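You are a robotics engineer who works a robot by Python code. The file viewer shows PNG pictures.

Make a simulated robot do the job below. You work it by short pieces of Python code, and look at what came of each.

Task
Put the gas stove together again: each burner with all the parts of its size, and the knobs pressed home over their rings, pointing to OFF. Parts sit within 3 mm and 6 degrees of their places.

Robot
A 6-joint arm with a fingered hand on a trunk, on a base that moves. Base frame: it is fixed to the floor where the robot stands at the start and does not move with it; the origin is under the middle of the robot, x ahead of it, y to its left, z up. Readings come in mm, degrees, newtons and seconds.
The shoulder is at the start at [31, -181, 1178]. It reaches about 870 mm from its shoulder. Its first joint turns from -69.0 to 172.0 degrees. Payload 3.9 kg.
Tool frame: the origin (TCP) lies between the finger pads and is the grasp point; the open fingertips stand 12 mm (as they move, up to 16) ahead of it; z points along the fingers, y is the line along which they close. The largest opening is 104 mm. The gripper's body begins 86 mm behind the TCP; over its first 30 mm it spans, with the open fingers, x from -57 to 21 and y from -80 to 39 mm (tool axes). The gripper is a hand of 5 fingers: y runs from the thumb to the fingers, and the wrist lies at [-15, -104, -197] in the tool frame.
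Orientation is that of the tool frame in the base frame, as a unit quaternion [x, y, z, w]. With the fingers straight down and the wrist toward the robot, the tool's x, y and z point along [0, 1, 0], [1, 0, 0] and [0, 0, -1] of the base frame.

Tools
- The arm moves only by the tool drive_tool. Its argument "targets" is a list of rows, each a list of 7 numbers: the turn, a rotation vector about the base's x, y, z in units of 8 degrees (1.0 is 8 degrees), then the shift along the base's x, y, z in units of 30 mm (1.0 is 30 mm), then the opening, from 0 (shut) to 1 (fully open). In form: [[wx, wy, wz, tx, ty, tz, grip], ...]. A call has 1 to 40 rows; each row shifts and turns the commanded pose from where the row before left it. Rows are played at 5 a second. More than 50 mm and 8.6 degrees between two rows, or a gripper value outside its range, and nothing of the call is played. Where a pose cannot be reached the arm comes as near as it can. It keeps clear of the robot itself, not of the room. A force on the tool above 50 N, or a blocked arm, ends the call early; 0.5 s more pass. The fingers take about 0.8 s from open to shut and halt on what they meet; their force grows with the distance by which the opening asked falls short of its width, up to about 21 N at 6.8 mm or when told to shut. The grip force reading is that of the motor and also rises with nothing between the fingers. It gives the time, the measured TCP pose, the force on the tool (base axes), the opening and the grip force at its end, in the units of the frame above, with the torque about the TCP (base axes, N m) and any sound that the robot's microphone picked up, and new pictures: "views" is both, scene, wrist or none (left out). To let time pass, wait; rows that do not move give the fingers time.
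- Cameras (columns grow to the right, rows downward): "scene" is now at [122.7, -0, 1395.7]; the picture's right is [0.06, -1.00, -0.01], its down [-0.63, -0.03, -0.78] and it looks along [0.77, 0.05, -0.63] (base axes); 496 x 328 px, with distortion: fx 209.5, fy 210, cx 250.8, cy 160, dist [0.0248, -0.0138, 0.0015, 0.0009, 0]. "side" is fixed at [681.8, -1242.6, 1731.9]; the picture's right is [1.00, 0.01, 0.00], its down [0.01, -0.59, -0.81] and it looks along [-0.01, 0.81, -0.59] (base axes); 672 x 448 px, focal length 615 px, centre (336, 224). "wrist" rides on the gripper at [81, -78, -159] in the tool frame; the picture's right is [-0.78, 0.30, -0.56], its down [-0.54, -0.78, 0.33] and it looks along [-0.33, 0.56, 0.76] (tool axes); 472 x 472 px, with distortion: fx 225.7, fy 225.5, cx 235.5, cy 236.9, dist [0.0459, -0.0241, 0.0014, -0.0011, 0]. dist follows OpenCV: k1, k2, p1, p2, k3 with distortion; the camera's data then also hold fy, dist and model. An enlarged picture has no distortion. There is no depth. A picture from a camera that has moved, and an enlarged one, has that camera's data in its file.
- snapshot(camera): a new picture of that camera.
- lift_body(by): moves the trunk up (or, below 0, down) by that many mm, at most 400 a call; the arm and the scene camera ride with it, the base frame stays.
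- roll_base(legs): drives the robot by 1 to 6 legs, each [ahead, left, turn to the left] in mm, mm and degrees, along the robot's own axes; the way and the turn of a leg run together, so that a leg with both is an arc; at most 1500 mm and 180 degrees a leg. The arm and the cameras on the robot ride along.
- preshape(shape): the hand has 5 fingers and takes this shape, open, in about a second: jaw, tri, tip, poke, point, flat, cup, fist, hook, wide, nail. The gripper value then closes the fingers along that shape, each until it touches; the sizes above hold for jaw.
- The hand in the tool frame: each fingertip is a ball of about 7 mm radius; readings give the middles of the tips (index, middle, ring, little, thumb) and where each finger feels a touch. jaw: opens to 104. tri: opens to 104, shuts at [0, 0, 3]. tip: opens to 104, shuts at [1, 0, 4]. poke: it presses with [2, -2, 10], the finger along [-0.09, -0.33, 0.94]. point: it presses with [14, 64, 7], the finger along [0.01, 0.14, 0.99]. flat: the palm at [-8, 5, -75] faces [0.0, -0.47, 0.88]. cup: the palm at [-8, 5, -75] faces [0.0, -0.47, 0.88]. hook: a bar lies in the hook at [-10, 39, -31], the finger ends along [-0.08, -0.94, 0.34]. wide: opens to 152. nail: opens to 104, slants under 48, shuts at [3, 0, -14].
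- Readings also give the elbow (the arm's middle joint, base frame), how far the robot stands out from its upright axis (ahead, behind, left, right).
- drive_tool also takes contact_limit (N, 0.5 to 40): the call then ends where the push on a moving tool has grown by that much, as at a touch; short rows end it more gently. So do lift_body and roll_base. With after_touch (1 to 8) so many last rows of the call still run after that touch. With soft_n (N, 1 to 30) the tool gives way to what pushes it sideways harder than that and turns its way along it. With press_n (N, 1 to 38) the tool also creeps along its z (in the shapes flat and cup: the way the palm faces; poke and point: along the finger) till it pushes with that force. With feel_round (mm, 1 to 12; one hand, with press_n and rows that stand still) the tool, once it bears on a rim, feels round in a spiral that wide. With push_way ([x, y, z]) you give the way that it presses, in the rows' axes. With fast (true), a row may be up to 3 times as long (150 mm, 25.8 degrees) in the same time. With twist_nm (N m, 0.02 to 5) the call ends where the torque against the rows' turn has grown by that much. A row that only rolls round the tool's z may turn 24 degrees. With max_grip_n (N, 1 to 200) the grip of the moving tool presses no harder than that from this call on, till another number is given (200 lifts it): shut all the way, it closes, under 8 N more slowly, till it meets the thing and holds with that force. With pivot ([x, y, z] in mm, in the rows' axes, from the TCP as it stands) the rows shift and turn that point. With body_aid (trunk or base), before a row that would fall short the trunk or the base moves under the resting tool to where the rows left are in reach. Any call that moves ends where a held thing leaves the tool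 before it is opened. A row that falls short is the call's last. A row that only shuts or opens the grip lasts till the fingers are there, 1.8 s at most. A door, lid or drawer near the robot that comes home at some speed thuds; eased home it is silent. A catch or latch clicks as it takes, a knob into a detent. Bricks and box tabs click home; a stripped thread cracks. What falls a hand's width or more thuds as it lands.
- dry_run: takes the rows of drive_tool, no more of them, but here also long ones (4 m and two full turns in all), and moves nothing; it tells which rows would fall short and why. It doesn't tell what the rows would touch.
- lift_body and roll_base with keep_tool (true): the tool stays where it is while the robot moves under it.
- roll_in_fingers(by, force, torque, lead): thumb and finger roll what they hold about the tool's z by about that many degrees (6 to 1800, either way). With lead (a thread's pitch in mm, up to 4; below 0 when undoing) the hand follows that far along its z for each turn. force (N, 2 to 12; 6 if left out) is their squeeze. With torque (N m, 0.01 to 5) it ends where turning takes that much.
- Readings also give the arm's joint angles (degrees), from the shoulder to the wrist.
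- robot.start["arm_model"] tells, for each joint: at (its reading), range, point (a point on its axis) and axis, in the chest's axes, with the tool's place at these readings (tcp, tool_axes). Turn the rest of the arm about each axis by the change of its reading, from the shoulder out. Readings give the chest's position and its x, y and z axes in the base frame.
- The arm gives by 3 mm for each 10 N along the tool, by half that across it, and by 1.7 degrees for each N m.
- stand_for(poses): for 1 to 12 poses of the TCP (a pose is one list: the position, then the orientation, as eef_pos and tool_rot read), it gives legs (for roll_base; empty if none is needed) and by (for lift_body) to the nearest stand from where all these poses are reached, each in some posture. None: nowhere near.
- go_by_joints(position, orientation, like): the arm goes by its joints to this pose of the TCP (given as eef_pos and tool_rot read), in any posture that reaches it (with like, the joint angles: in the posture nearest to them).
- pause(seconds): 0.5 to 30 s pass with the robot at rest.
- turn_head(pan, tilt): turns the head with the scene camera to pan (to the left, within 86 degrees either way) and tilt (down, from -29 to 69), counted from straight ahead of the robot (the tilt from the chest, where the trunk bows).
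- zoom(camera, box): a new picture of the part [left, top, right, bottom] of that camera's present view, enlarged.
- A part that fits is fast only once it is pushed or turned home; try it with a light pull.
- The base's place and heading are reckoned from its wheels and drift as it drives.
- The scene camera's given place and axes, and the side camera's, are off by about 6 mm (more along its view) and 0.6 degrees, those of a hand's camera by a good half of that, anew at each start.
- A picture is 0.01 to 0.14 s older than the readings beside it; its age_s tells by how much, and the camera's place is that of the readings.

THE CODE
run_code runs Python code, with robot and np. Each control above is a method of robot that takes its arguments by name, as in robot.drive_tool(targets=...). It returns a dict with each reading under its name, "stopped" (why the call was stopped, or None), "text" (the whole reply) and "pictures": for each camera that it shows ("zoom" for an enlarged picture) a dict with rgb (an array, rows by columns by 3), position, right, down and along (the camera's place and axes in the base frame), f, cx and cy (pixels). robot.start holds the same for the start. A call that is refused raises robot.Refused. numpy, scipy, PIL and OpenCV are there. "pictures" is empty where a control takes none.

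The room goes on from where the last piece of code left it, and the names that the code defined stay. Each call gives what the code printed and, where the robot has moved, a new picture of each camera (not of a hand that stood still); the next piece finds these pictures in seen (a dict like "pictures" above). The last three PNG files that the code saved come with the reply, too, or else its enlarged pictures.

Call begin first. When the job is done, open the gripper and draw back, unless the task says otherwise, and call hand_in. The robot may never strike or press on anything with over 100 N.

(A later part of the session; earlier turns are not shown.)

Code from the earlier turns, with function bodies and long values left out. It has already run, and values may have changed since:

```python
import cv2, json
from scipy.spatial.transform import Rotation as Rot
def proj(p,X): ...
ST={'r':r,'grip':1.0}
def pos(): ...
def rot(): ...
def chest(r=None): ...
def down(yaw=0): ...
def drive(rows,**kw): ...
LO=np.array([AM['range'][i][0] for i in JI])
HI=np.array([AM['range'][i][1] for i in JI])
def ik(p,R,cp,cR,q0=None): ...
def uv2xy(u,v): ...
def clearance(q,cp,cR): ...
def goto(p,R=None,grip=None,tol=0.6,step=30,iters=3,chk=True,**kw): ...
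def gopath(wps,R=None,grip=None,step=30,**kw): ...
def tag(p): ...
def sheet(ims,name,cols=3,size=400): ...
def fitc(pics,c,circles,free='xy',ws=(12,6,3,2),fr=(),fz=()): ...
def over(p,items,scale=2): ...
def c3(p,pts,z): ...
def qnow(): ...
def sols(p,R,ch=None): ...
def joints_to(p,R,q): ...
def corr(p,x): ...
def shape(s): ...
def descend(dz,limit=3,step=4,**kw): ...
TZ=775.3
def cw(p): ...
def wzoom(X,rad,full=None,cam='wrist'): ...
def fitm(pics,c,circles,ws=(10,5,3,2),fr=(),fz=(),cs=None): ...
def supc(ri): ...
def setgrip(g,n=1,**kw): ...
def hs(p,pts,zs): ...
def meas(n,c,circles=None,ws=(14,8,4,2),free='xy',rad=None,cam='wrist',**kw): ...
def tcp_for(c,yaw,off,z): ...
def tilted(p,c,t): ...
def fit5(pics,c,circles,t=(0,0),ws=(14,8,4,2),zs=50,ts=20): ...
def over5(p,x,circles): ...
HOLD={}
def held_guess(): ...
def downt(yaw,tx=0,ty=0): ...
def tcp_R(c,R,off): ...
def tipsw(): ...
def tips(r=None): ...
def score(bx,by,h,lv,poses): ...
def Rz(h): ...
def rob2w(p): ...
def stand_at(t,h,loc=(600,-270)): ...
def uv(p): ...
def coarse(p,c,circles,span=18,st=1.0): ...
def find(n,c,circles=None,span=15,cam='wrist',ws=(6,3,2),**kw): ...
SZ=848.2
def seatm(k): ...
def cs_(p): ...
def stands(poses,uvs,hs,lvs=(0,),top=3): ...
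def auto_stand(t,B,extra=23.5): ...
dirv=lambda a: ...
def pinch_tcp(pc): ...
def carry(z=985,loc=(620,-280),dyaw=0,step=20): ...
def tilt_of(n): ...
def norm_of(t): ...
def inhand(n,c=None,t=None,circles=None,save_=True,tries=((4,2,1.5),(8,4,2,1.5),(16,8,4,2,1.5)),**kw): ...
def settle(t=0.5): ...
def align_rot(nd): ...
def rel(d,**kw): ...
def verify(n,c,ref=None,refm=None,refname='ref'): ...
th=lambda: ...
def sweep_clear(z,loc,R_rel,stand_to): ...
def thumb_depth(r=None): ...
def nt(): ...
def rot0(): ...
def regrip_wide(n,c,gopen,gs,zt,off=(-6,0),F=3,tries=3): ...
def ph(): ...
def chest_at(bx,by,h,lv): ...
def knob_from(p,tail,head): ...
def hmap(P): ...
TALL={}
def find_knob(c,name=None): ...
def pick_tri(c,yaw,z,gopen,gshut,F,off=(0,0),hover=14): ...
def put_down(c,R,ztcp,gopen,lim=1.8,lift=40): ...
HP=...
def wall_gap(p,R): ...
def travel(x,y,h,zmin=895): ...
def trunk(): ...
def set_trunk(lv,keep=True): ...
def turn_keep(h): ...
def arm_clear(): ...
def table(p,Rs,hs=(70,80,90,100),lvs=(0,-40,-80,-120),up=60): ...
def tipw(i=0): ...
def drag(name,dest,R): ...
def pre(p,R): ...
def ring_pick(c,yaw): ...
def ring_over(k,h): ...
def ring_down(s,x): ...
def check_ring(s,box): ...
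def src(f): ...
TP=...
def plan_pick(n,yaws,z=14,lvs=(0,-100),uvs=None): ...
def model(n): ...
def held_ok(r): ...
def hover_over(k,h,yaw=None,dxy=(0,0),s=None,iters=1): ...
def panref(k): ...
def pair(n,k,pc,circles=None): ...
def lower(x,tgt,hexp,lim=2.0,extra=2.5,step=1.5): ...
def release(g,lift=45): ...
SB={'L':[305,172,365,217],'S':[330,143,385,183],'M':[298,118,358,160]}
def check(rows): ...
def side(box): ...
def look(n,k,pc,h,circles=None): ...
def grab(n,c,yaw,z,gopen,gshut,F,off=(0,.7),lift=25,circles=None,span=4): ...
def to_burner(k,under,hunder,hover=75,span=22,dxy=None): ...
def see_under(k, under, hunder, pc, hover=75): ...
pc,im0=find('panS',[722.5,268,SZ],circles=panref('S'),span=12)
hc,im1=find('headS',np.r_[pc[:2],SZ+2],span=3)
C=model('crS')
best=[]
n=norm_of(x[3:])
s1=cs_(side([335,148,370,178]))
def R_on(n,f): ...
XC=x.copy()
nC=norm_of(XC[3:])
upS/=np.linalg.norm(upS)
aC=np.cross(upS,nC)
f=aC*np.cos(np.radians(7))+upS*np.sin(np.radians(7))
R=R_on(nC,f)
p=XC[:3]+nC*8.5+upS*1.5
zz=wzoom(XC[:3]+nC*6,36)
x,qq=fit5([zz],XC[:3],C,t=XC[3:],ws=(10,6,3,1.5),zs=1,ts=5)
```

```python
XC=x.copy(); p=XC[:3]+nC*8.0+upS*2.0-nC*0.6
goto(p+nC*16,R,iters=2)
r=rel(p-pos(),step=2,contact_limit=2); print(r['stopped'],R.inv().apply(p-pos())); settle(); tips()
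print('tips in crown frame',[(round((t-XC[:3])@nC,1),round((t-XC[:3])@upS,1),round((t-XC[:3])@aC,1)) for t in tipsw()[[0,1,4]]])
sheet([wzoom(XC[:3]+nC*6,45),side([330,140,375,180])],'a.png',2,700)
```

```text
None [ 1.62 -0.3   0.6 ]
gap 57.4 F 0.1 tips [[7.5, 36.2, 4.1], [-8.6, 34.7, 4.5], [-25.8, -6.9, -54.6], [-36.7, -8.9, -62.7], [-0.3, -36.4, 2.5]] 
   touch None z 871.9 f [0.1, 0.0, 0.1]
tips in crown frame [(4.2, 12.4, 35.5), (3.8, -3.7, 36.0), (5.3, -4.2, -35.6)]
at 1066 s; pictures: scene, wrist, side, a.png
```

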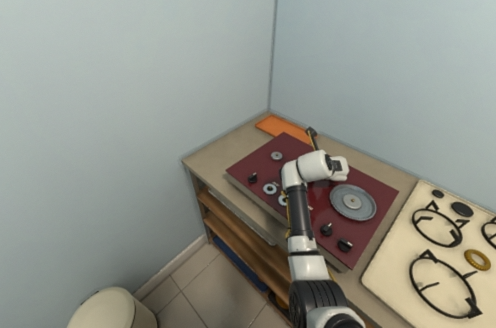

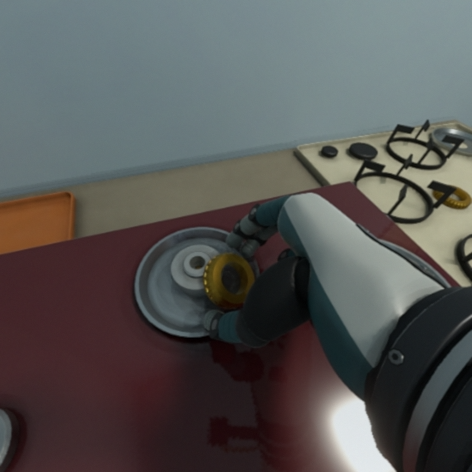

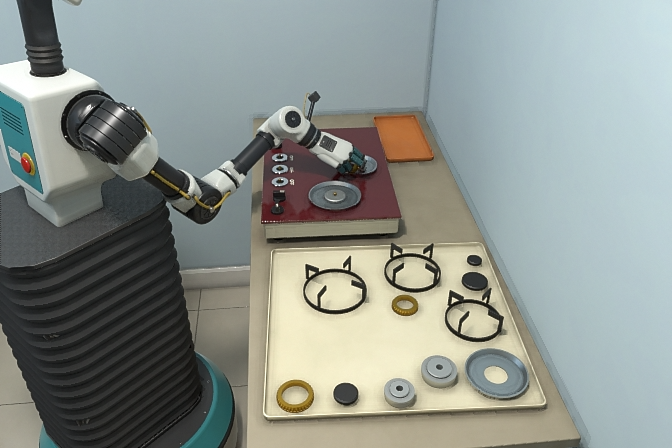

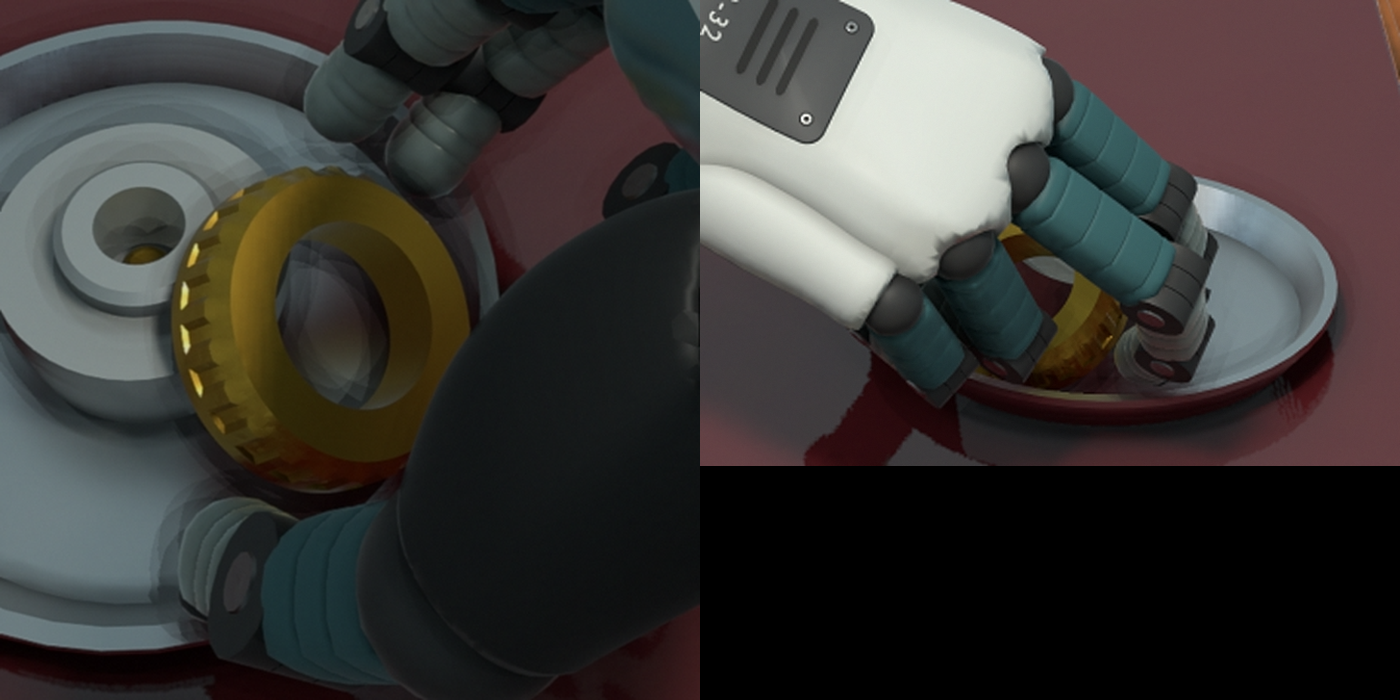

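```python
rel(upS*1.5-nC*.4)
r=drive([[0,0,0,0,0,0,g] for g in (.5,.45,.40,.32,.32,.32,.32)],max_grip_n=6); r=settle(.5); tips(); print(r['mean force'])
if held_ok(r):
    HOLD['off']=rot().inv().apply(XC[:3]-pos()); HOLD['n']=rot().inv().apply(nC)
    rel([0,0,14],step=4); r=settle(.5); tips(); print(r['mean force'])
    x,off,im=inhand('crS',zs=3,ts=8); print('normal in tool',HOLD['n']); sheet([im,side([330,135,375,178])],'a.png',2,600)
```

```text
gap 40.9 F 5.7 tips [[9.3, 28.6, 3.9], [-8.7, 30.1, 4.0], [-24.9, -5.0, -64.9], [-37.1, -6.4, -70.8], [0.1, -26.9, 2.7]] 
   touch [[5.8, 23.2, 4.0], [-7.6, 24.6, 3.7], None, None, [-0.8, -22.4, 4.8]] z 874.2 f [-0.3, 0.1, -0.1]
[0.07, -0.22, 0.21]
gap 40.6 F 6.6 tips [[9.1, 27.4, 4.1], [-8.7, 30.1, 4.0], [-24.9, -5.0, -64.9], [-37.1, -6.4, -70.8], [0.2, -27.5, 2.8]] 
   touch [[6.1, 22.8, 4.6], [-8.1, 24.8, 4.2], None, None, [-1.1, -21.7, 4.6]] z 888.1 f [-0.8, 0.5, -0.8]
[-0.21, 0.18, -0.85]
crS in hand: at [706.85 242.79 879.07] tilt [ 28.38 -19.81] tool off [-4.35  0.51  8.03] (0.24, 215, 215)
normal in tool [-0.01  0.03 -1.  ]
at 1071 s; pictures: scene, wrist, side, a.png
```

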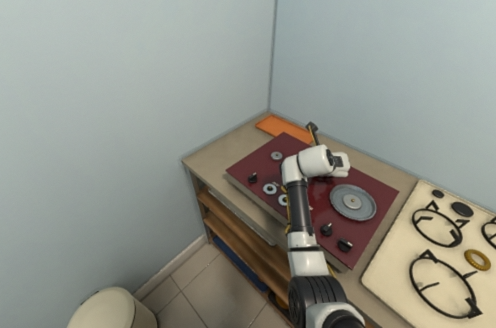

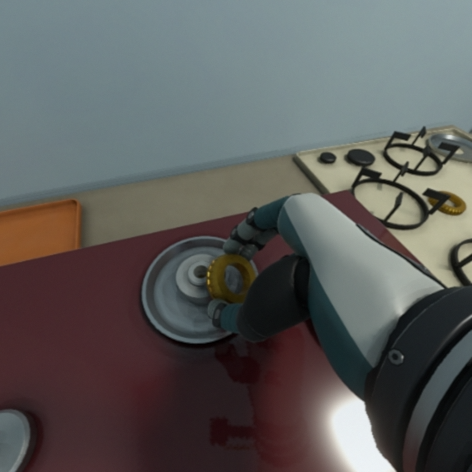

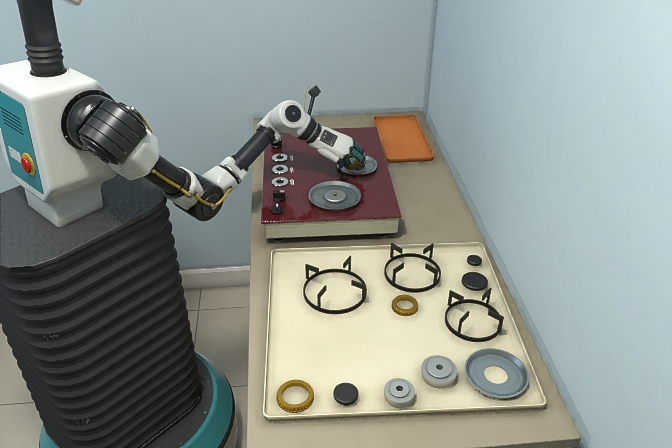

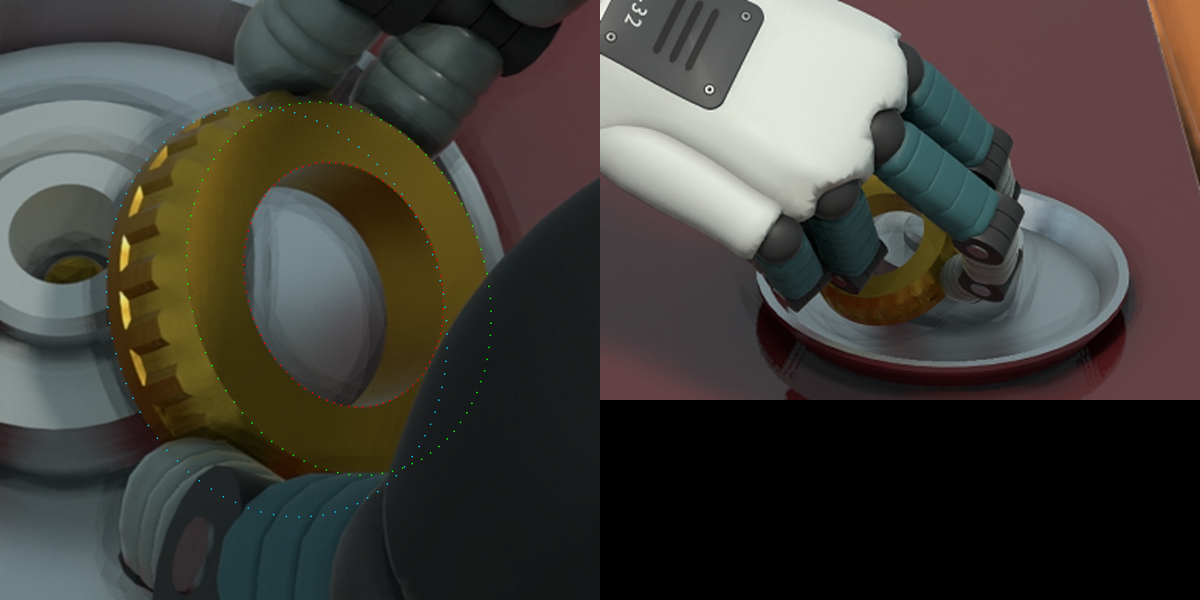

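```python
DH={'S':np.array([1.35,0.05,0])}
R2=align_rot(np.array([0,0,1.])); tg=pc+DH['S']
p1=np.r_[XC[:2],SZ+45]-R.apply(HOLD['off']); p2_=np.r_[tg[:2],SZ+42]-R2.apply(HOLD['off']); p3=np.r_[tg[:2],SZ+29]-R2.apply(HOLD['off'])
gopath([(p1,R),(p2_,R2),(p3,R2)],iters=1,step=15); settle(); tips()
x,p2,ims=pair('crS','S',pc); sheet(ims+[side(SB['S'])],'a.png',3,520)
```

```text
gap 40.2 F 6.6 tips [[9.1, 27.4, 4.1], [-8.7, 30.1, 4.0], [-24.9, -5.0, -64.9], [-37.1, -6.4, -70.8], [0.2, -27.5, 2.8]] 
   touch [[6.0, 23.1, 4.4], [-7.2, 25.5, 3.9], None, None, [-0.7, -21.9, 3.6]] z 883.3 f [-0.6, 0.6, -1.1]
crS in hand: at [723.28 265.51 875.99] tilt [-0.6   0.06] tool off [-2.74 -1.13  7.34] (0.24, 239, 239)
   pan [722.18 265.68 848.2 ] (0.25, 54, 54)  part-pan [ 1.1  -0.17 27.79]
at 1074 s; pictures: scene, wrist, side, a.png
```

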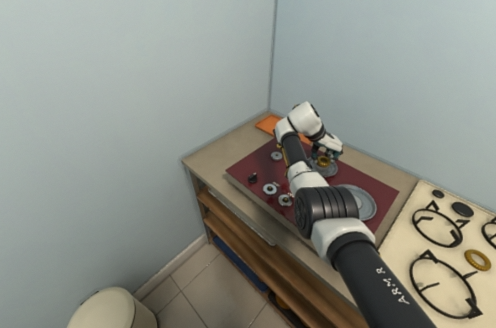

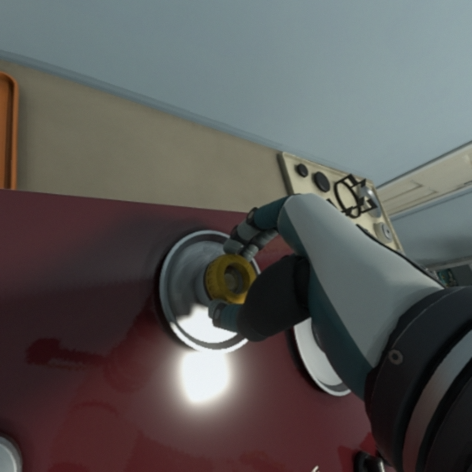

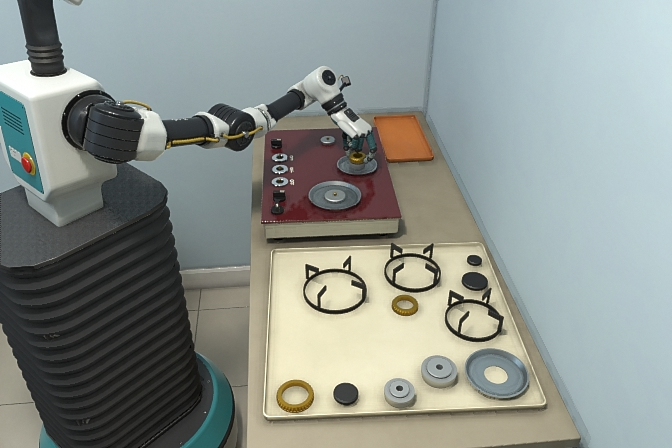

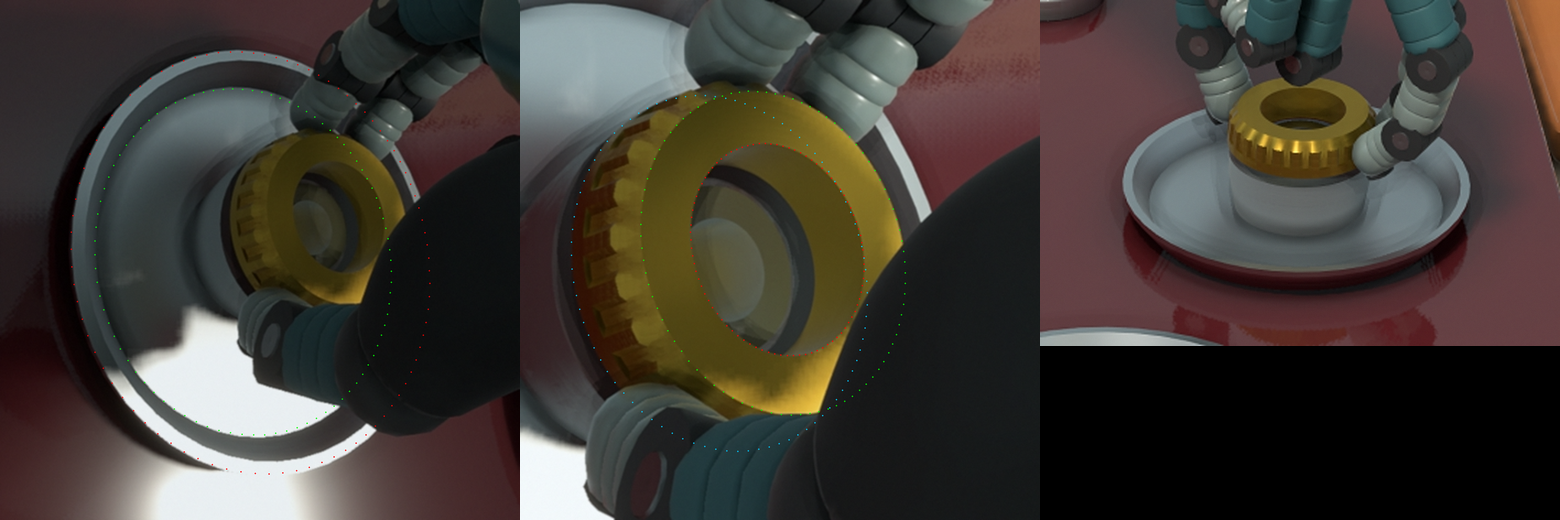

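```python
h=lower(x,x[:3]+[-0.8,0,0],18.7)
if h<21.5:
    release(.56,60); x,p2,ims=look('crS','S',p2,18.7); sheet(ims,'a.png',3,520)
else: sheet([side(SB['S'])],'a.png',1,700)
```

```text
foot over stove 24.0 (expected 18.7) touch [0.34, 0.46, 0.55]
gap 40.4 F 6.1 tips [[9.1, 27.4, 4.1], [-8.7, 30.1, 4.0], [-24.9, -5.0, -64.9], [-37.1, -6.4, -70.8], [0.2, -27.5, 2.8]] 
   touch [[5.6, 21.7, 4.0], [-8.3, 25.7, 4.2], None, None, [-0.9, -22.1, 3.6]] z 879.5 f [1.0, 0.1, 0.6]
at 1077 s; pictures: scene, wrist, side, a.png
```

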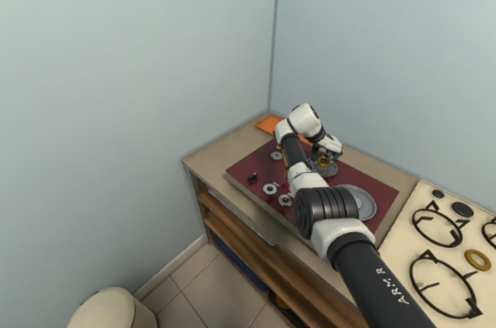

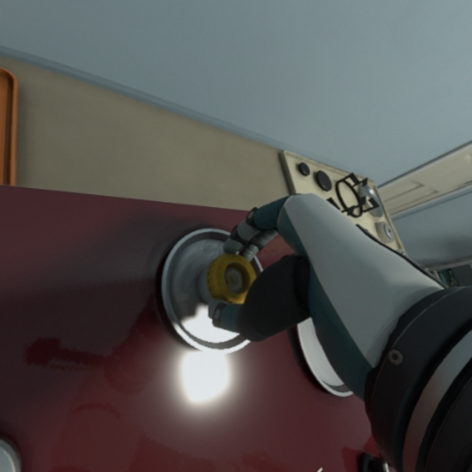

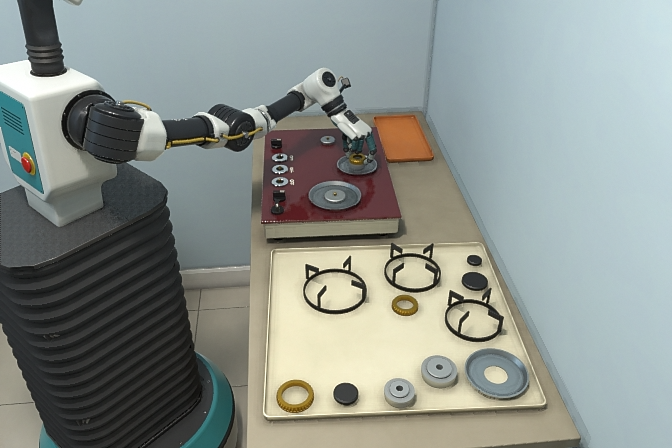

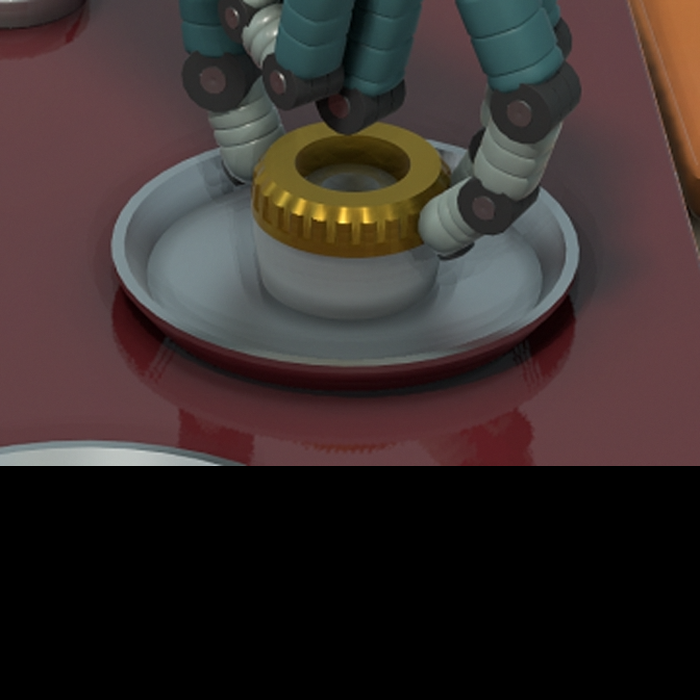

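```python
z0=pos()[2]-24.0
rel([-1.3,0,0]); r=descend(7,3,1.2); r=settle(.5); print(pos()[2]-z0,r['mean force']); tips()
x,p2,ims=pair('crS','S',pc); sheet(ims[1:]+[side([340,148,375,175])],'a.png',2,700)
```

```text
22.600000000000023 [0.48, -0.07, 0.76]
gap 40.6 F 6.4 tips [[9.1, 27.4, 4.1], [-9.2, 29.2, 4.1], [-26.1, -3.8, -65.7], [-37.1, -6.4, -70.8], [0.6, -27.4, 2.4]] 
   touch [[5.8, 23.2, 4.5], [-7.9, 25.7, 4.1], None, None, [-0.6, -22.6, 4.2]] z 878.1 f [0.8, 0.6, 0.8]
crS in hand: at [721.79 267.12 869.65] tilt [-0.37 -0.1 ] tool off [-3.03  0.06  8.53] (0.24, 224, 224)
   pan [721.94 267.19 848.2 ] (0.26, 86, 86)  part-pan [-0.15 -0.07 21.45]
at 1079 s; pictures: scene, wrist, side, a.png
```

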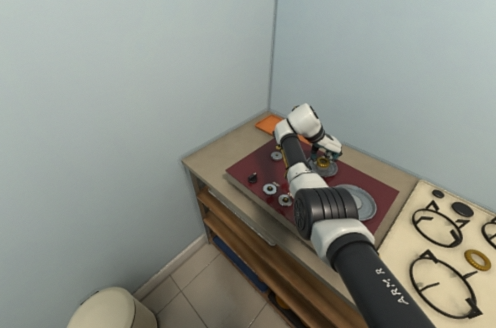

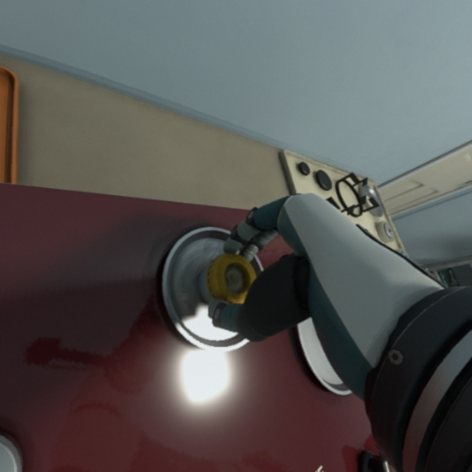

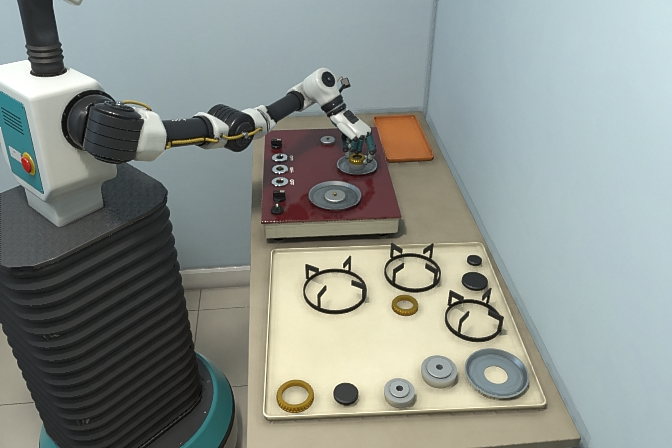

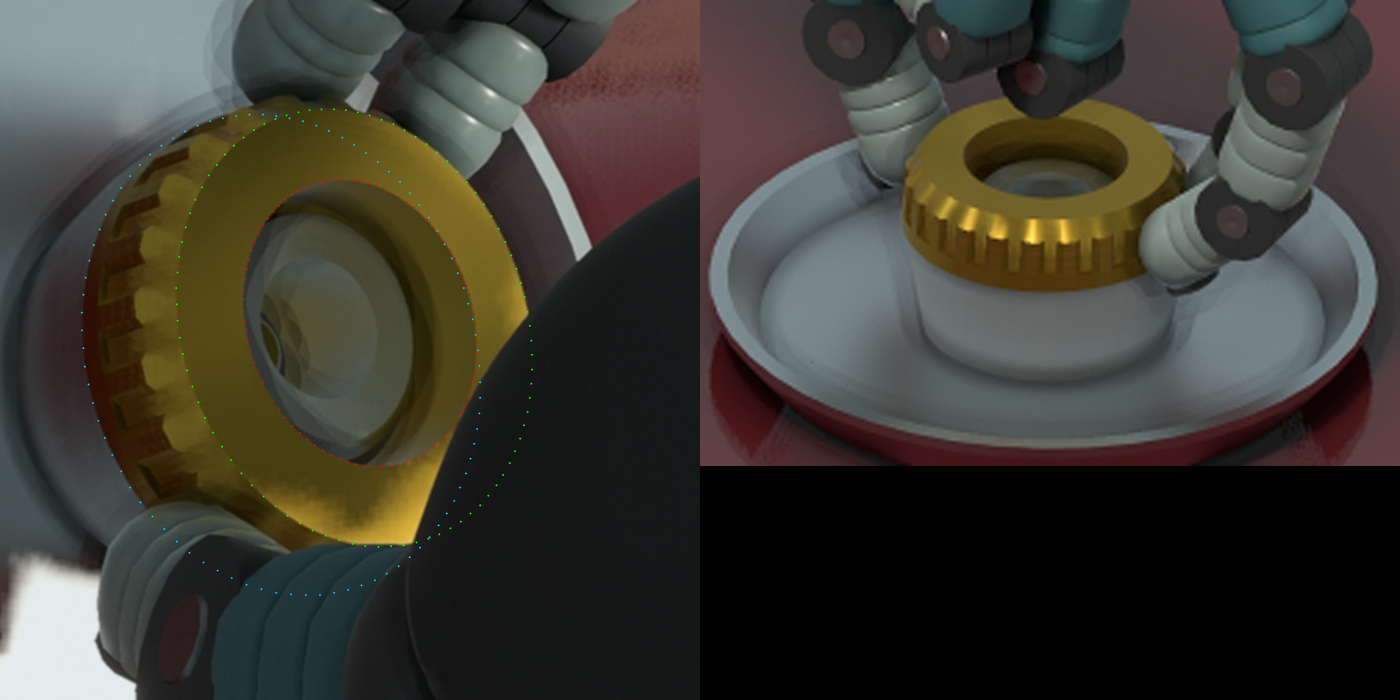

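```python
release(.56,60); goto(np.r_[pc[:2]+[10,-15],SZ+100],down(25),iters=1); settle()
x,p2,ims=look('crS','S',pc,18.7); sheet(ims,'a.png',3,520)
```

```text
crS in hand: at [721.79 265.17 869.79] tilt [-0.04 -0.44] tool off [19.72 -4.94 77.68] (0.23, 270, 270)
   pan [721.81 265.52 849.33] (0.24, 174, 174)  part-pan [-0.02 -0.35 20.46]
at 1086 s; pictures: scene, wrist, side, a.png
```

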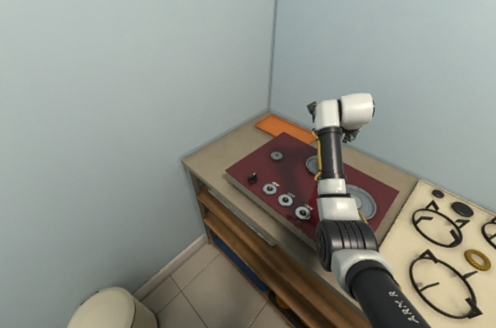

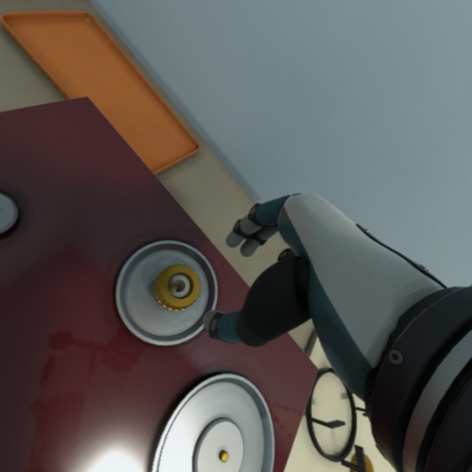

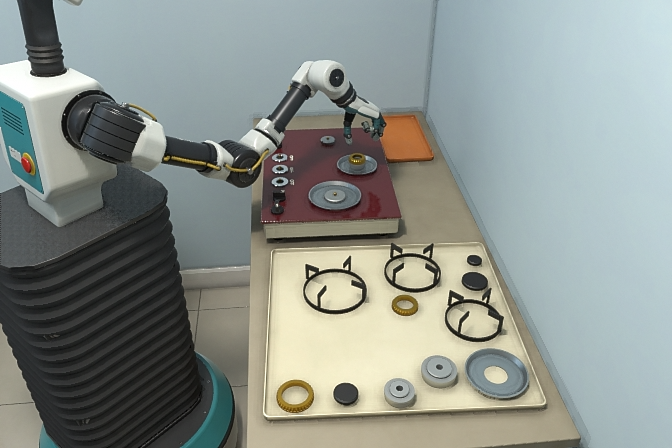

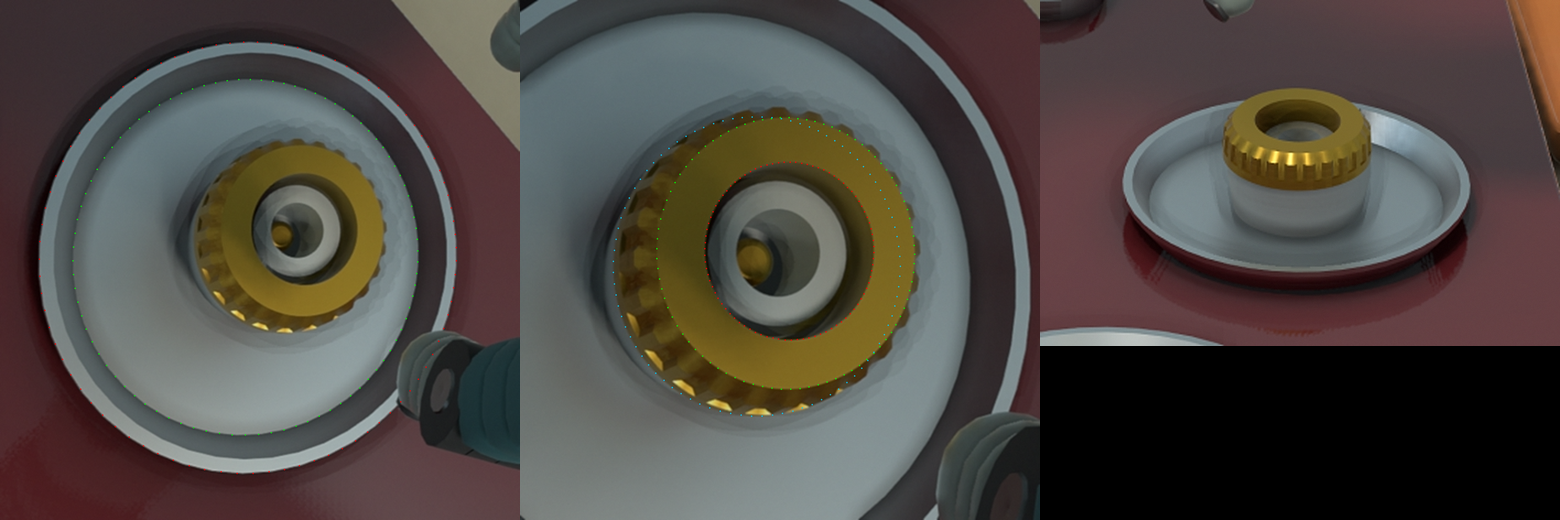

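```python
carry(z=985); TALL.update({'S':45}); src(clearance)
for n in ['capS','capL']:
  c=np.r_[TP[n],TZ]
  for yaw in (0,25):
    print(n,yaw); o=stands([(c+[0,0,11],down(yaw)),(c+[0,0,120],down(yaw))],[(145,v) for v in (-200,-100,0,100)],range(10,60,8),lvs=(-60,-130),top=2)
```

```text
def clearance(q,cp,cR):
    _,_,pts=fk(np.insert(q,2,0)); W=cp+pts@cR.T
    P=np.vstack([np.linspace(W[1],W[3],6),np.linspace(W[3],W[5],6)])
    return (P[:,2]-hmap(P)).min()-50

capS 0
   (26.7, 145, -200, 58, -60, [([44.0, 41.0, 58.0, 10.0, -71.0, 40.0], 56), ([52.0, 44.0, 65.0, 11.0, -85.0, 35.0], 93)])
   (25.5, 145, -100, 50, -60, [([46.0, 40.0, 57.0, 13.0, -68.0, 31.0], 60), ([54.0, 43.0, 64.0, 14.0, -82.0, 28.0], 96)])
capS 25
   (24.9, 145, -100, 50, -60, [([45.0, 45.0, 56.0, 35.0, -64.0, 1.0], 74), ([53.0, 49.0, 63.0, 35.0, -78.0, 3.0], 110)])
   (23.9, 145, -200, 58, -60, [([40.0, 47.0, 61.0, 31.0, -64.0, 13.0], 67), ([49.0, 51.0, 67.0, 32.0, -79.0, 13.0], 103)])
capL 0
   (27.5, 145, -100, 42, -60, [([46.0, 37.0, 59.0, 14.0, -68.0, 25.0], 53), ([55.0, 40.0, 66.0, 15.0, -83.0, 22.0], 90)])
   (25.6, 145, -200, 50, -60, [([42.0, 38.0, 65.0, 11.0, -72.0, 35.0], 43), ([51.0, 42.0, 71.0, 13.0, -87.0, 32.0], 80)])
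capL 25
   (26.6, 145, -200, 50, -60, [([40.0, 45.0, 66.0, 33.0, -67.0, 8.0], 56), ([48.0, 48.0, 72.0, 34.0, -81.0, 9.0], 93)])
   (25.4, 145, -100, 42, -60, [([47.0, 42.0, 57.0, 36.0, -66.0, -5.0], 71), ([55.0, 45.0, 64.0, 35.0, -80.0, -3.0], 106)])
at 1088 s; pictures: scene, wrist, side
```

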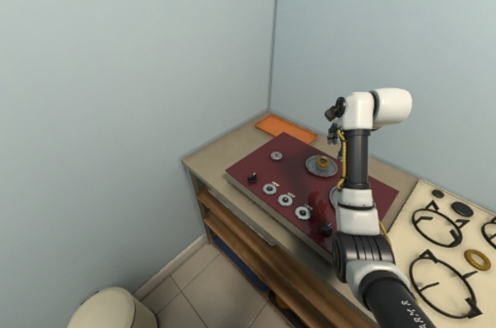

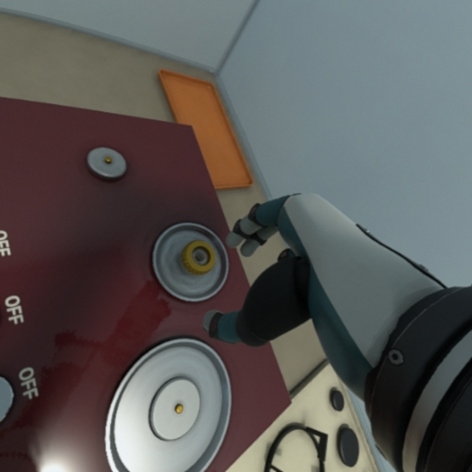

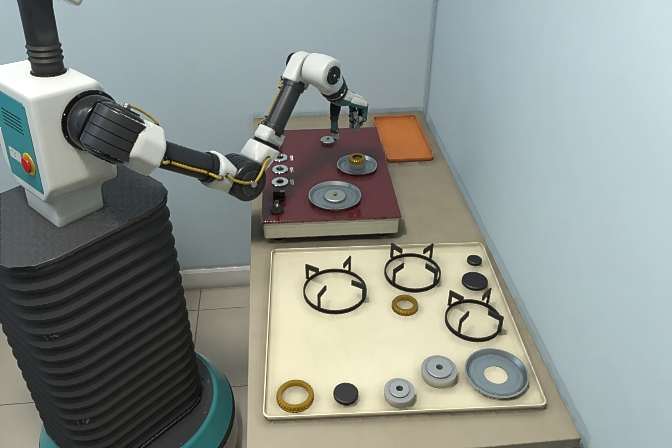

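```python
b=uv2xy(140,-100); travel(b[0],b[1],49); set_trunk(-60)
c=np.r_[TP['capS'],TZ]+[0,10,0]; setgrip(.45,2)
p=c+[-45,0,115]; print(pre(p,down(6)))
gopath([(np.r_[p[:2],960],down(6)),(p,down(6))],iters=1,step=25); settle()
c,im=find('capS',c,span=22); z=wzoom(c+[15,0,5],90)
I=cv2.resize(np.asarray(z['rgb']).copy(),None,fx=2,fy=2); cu=uv(c); print(cu)
for du in (30,40,50,60,70,80):
    for t in np.linspace(-70,70,41):
        q=(proj(z,np.r_[uv2xy(cu[0]+du,cu[1]+t),TZ-3])[0]+.5)*2; cv2.circle(I,(int(q[0]),int(q[1])),2,(255,0,0) if du%20 else (0,0,255),-1)
sheet([im,I],'a.png',2,750)
```

```text
base [148.2 -81.5  49. ]
(0.0, 29, 73, array([ 601., -201.,  948.]), 38)
capS at [1005.2   -62.99  775.3 ] moved [ 0.2  -0.99] (0.47, 130, 136) 
[ 992.57 -171.19]
at 1098 s; pictures: scene, wrist, side, a.png
```

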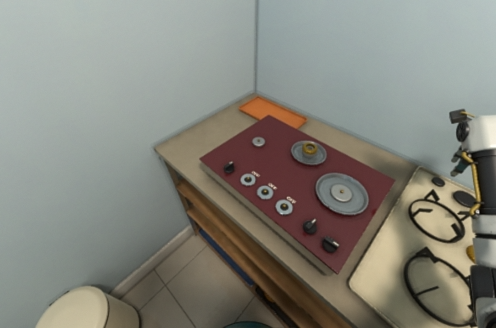

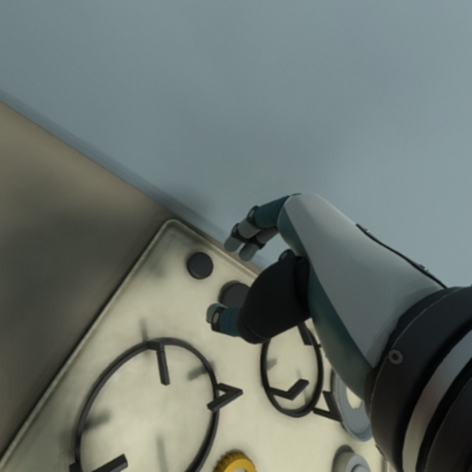

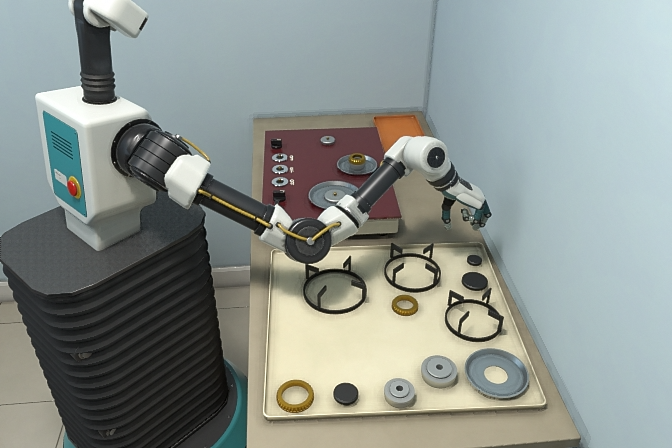

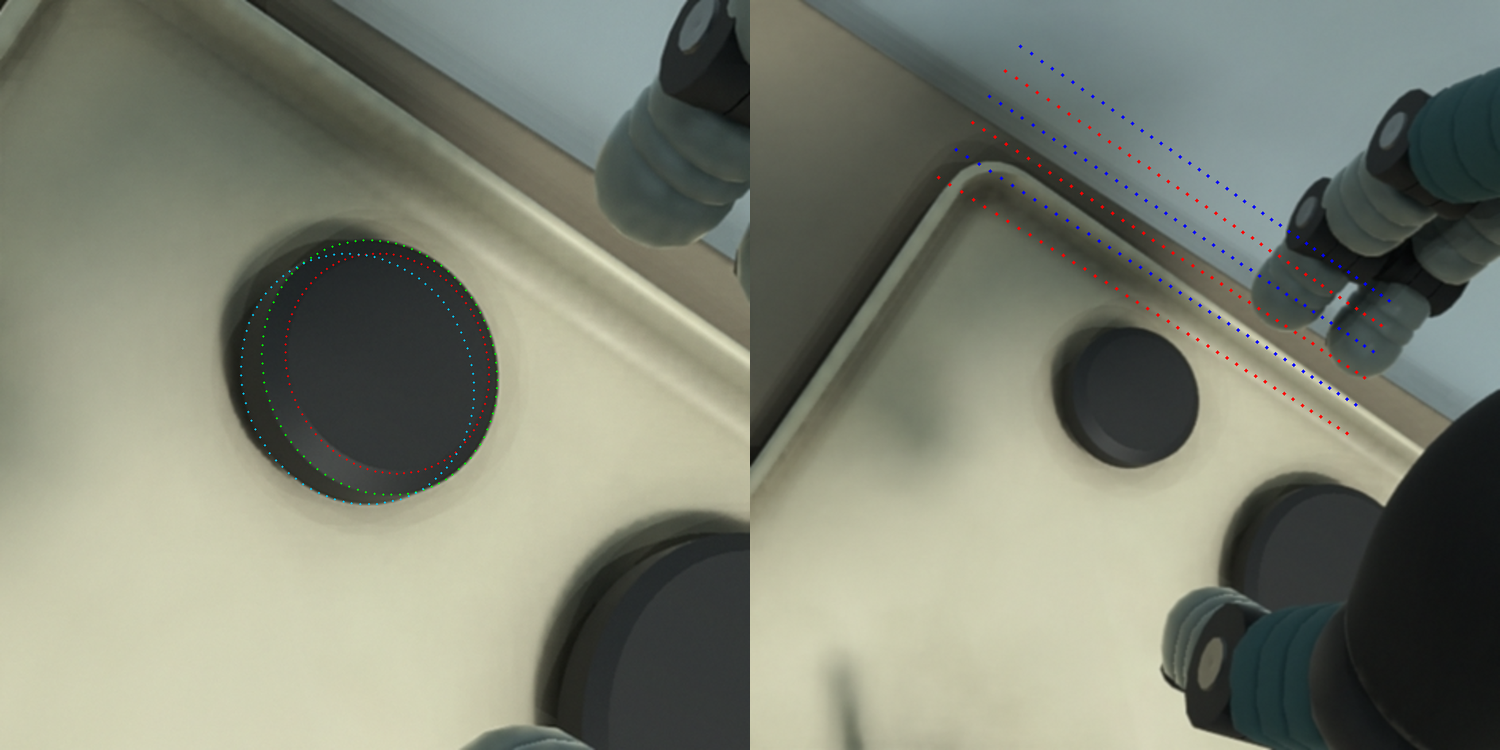

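```python
def outline():
    s1=cs_(side([430,160,510,240])); I=cv2.resize(np.asarray(s1['rgb']).copy(),None,fx=2,fy=2)
    for y in (40,50,60):
        for zt in np.linspace(-100,10,23):
            q=(proj(s1,pos()+rot().apply([0,y,zt]))[0]+.5)*2; cv2.circle(I,(int(q[0]),int(q[1])),2,(255,0,0) if y%20 else (0,0,255),-1)
    for t in tipsw()[[0,1,4]]:
        q=(proj(s1,t)[0]+.5)*2; cv2.circle(I,(int(q[0]),int(q[1])),4,(0,255,0),-1)
    return I
I1=outline(); setgrip(.06,3,max_grip_n=4); settle(); tips(); I2=outline(); sheet([I1,I2],'a.png',2,750)
```

```text
gap 7.7 F 0.1 tips [[8.7, 10.7, 3.8], [-8.8, 10.5, 3.9], [-25.1, -7.2, -54.2], [-35.8, -8.0, -61.9], [0.0, -10.6, 3.3]] 
   touch None z 888.8 f [0.4, 1.2, 0.6]
at 1100 s; pictures: scene, wrist, side, a.png
```

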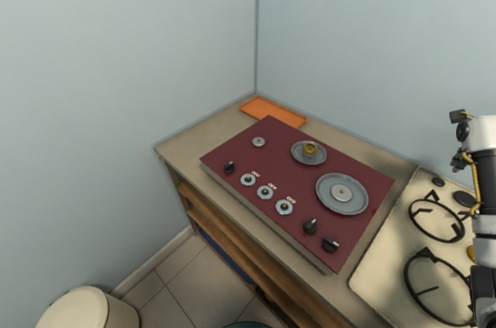

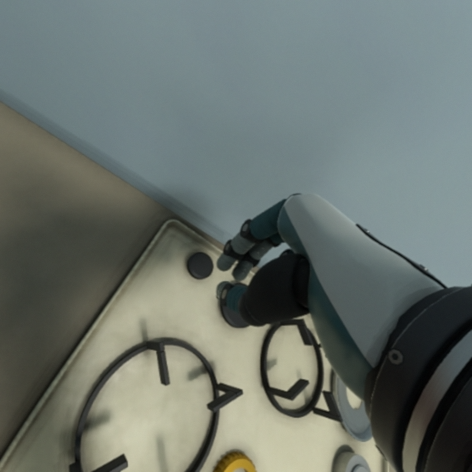

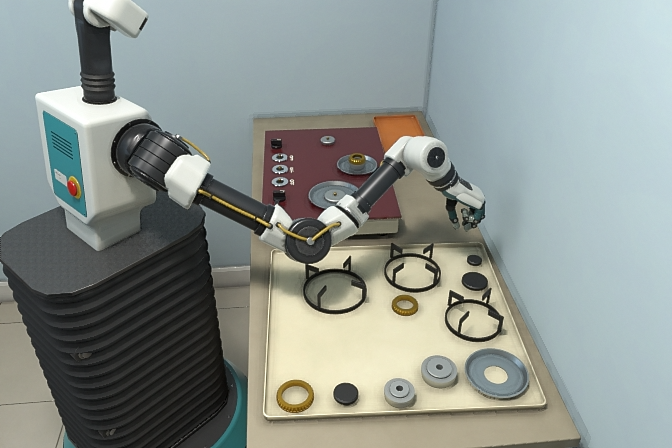

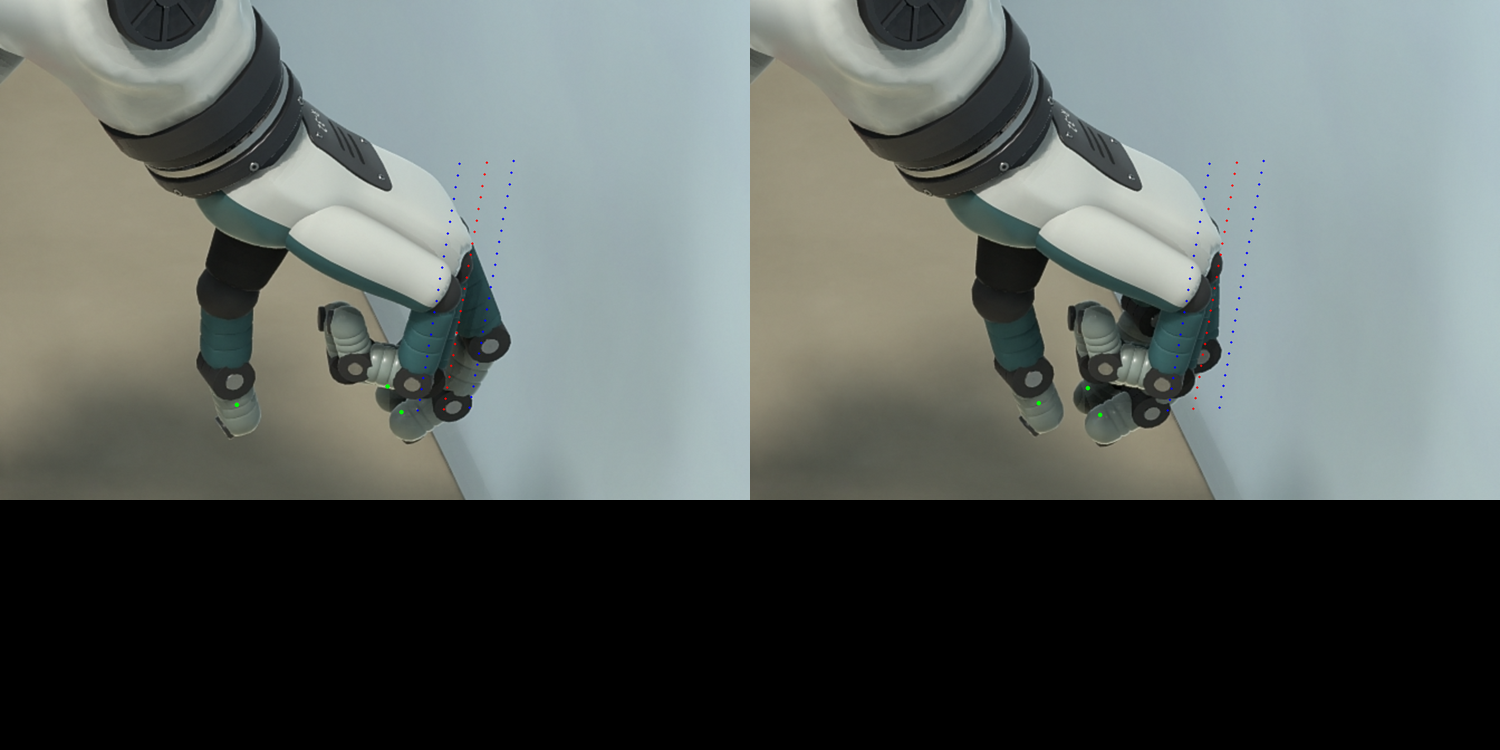

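```python
def slide(c,d,yaw=6,top=12,F=4,off=(0,2.0)):
    R=down(yaw); p=tcp_for(c,yaw,off,TZ+top+10)
    goto(p+[-12,0,22],R,iters=1); r=goto(p+[0,0,8],R,iters=2,contact_limit=3)
    r=descend(14,2.5,1.5); print('touch',r['stopped'] is not None,pos()[2]-p[2]); tips()
    n=int(np.ceil(np.linalg.norm(d)/2.5)); g=ST['grip']
    r=drive([[0,0,0,0,0,0,g]]*2+[[0,0,0,d[0]/n/30,d[1]/n/30,0,g]]*n,press_n=F); tips(); print(r['stopped'])
    rel([0,0,40],step=8); settle()
d=np.array(uv2xy(-25,4)); slide(c,d)
goto(np.r_[c[:2]+d+[-10,0],TZ+85],down(6),iters=1); setgrip(.45,2); settle()
c,im=find('capS',np.r_[c[:2]+d*.5,TZ],span=18); print(uv(c)); sheet([im],'a.png',1,600)
```

```text
touch True 3.2000000000000455
gap 7.4 F 0.0 tips [[8.7, 10.7, 3.8], [-8.8, 10.5, 3.9], [-25.1, -7.2, -54.2], [-35.8, -8.0, -61.9], [0.0, -10.6, 3.3]] 
   touch [[4.9, 12.0, 11.9], None, None, None, None] z 800.5 f [-0.1, 0.4, 1.5]
gap 7.5 F 0.0 tips [[8.3, 8.1, 3.9], [-8.8, 10.5, 3.9], [-25.1, -7.2, -54.2], [-35.8, -8.0, -61.9], [0.0, -10.6, 3.3]] 
   touch [[3.9, 9.7, 12.0], [-11.0, 12.1, 9.9], None, None, None] z 798.9 f [-0.7, 0.0, 3.3]
None
capS at [1001.91  -60.64  775.3 ] moved [9.35 1.71] (0.39, 129, 129) 
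[ 989.55 -168.5 ]
at 1115 s; pictures: scene, wrist, side, a.png
```

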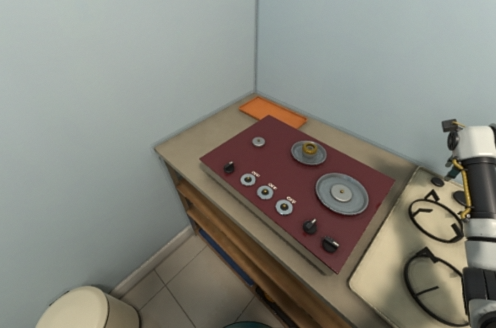

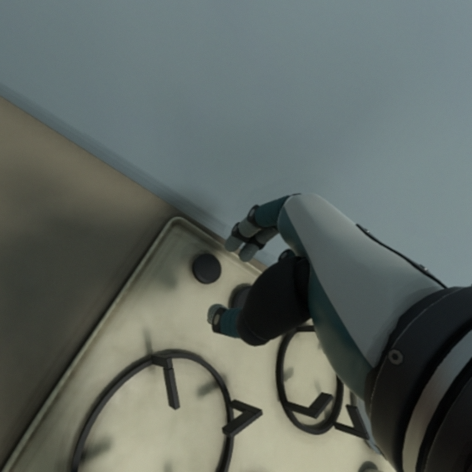

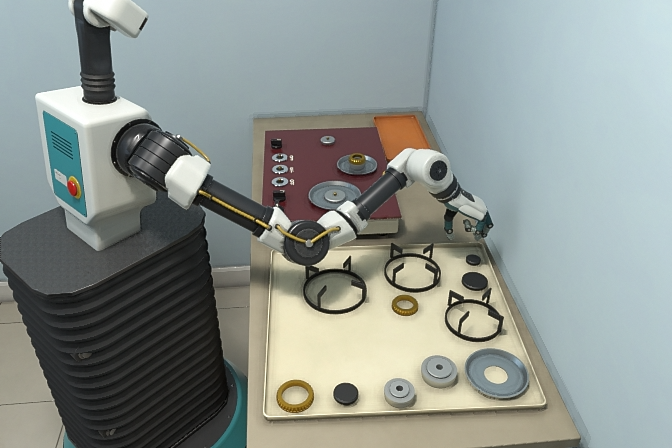

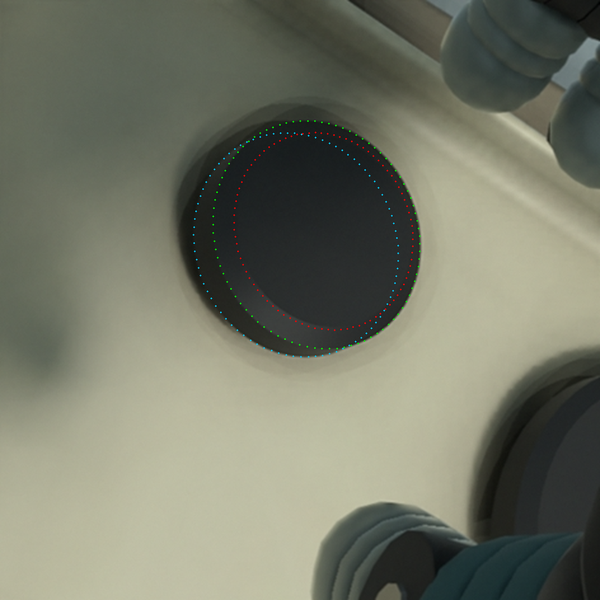

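```python
goto(np.r_[c[:2]+uv2xy(-70,-10),TZ+95],down(6),iters=1); r=shape('point'); settle(); tips(); print(r['text'][:600])
sheet([side([410,160,510,260])],'a.png',1,800)
```

```text
gap 95.9 F 0.1 tips [[14.2, 63.1, -1.0], [-9.7, -7.8, -57.7], [-25.2, -10.3, -63.2], [-36.9, -10.1, -65.4], [18.4, 30.7, -27.4]] 
   touch None z 869.5 f [0.2, -1.2, 0.0]
time_s: 1117.7
eef_pos: [933.3, -77.9, 869.6]
tool_rot: [0.669, 0.743, 0.002, 0.0]
wrist_force: [-0.1, 0.1, -0.2]
moment: [0.01, 0.0, 0.01]
finger_gap: 0.0
grasp_force: 0.0
shape: point
fingertips: [[14.1, 64.5, -0.9], [-9.9, -8.4, -51.8], [-26.5, -10.2, -56.9], [-37.8, -10.0, -59.9], [19.0, 33.1, -26.4]]
joint angles: [31.5, 52.7, 0.0, 90.1, 28.2, -84.8, 38.8]
elbow: [588.3, -260.0, 942.7]
trunk travel left (down, up): [-225.0, 232.0]
robot x, y, heading: [148.2, -81.5, 49.0]
stands out: [586.0, 290.0, 284.0, 650.0]
chest position: [159.0, -77.6, 1119.9]
chest axes: [[0.6496, 0.7468, -0.1425]
at 1118 s; pictures: scene, wrist, side, a.png
```

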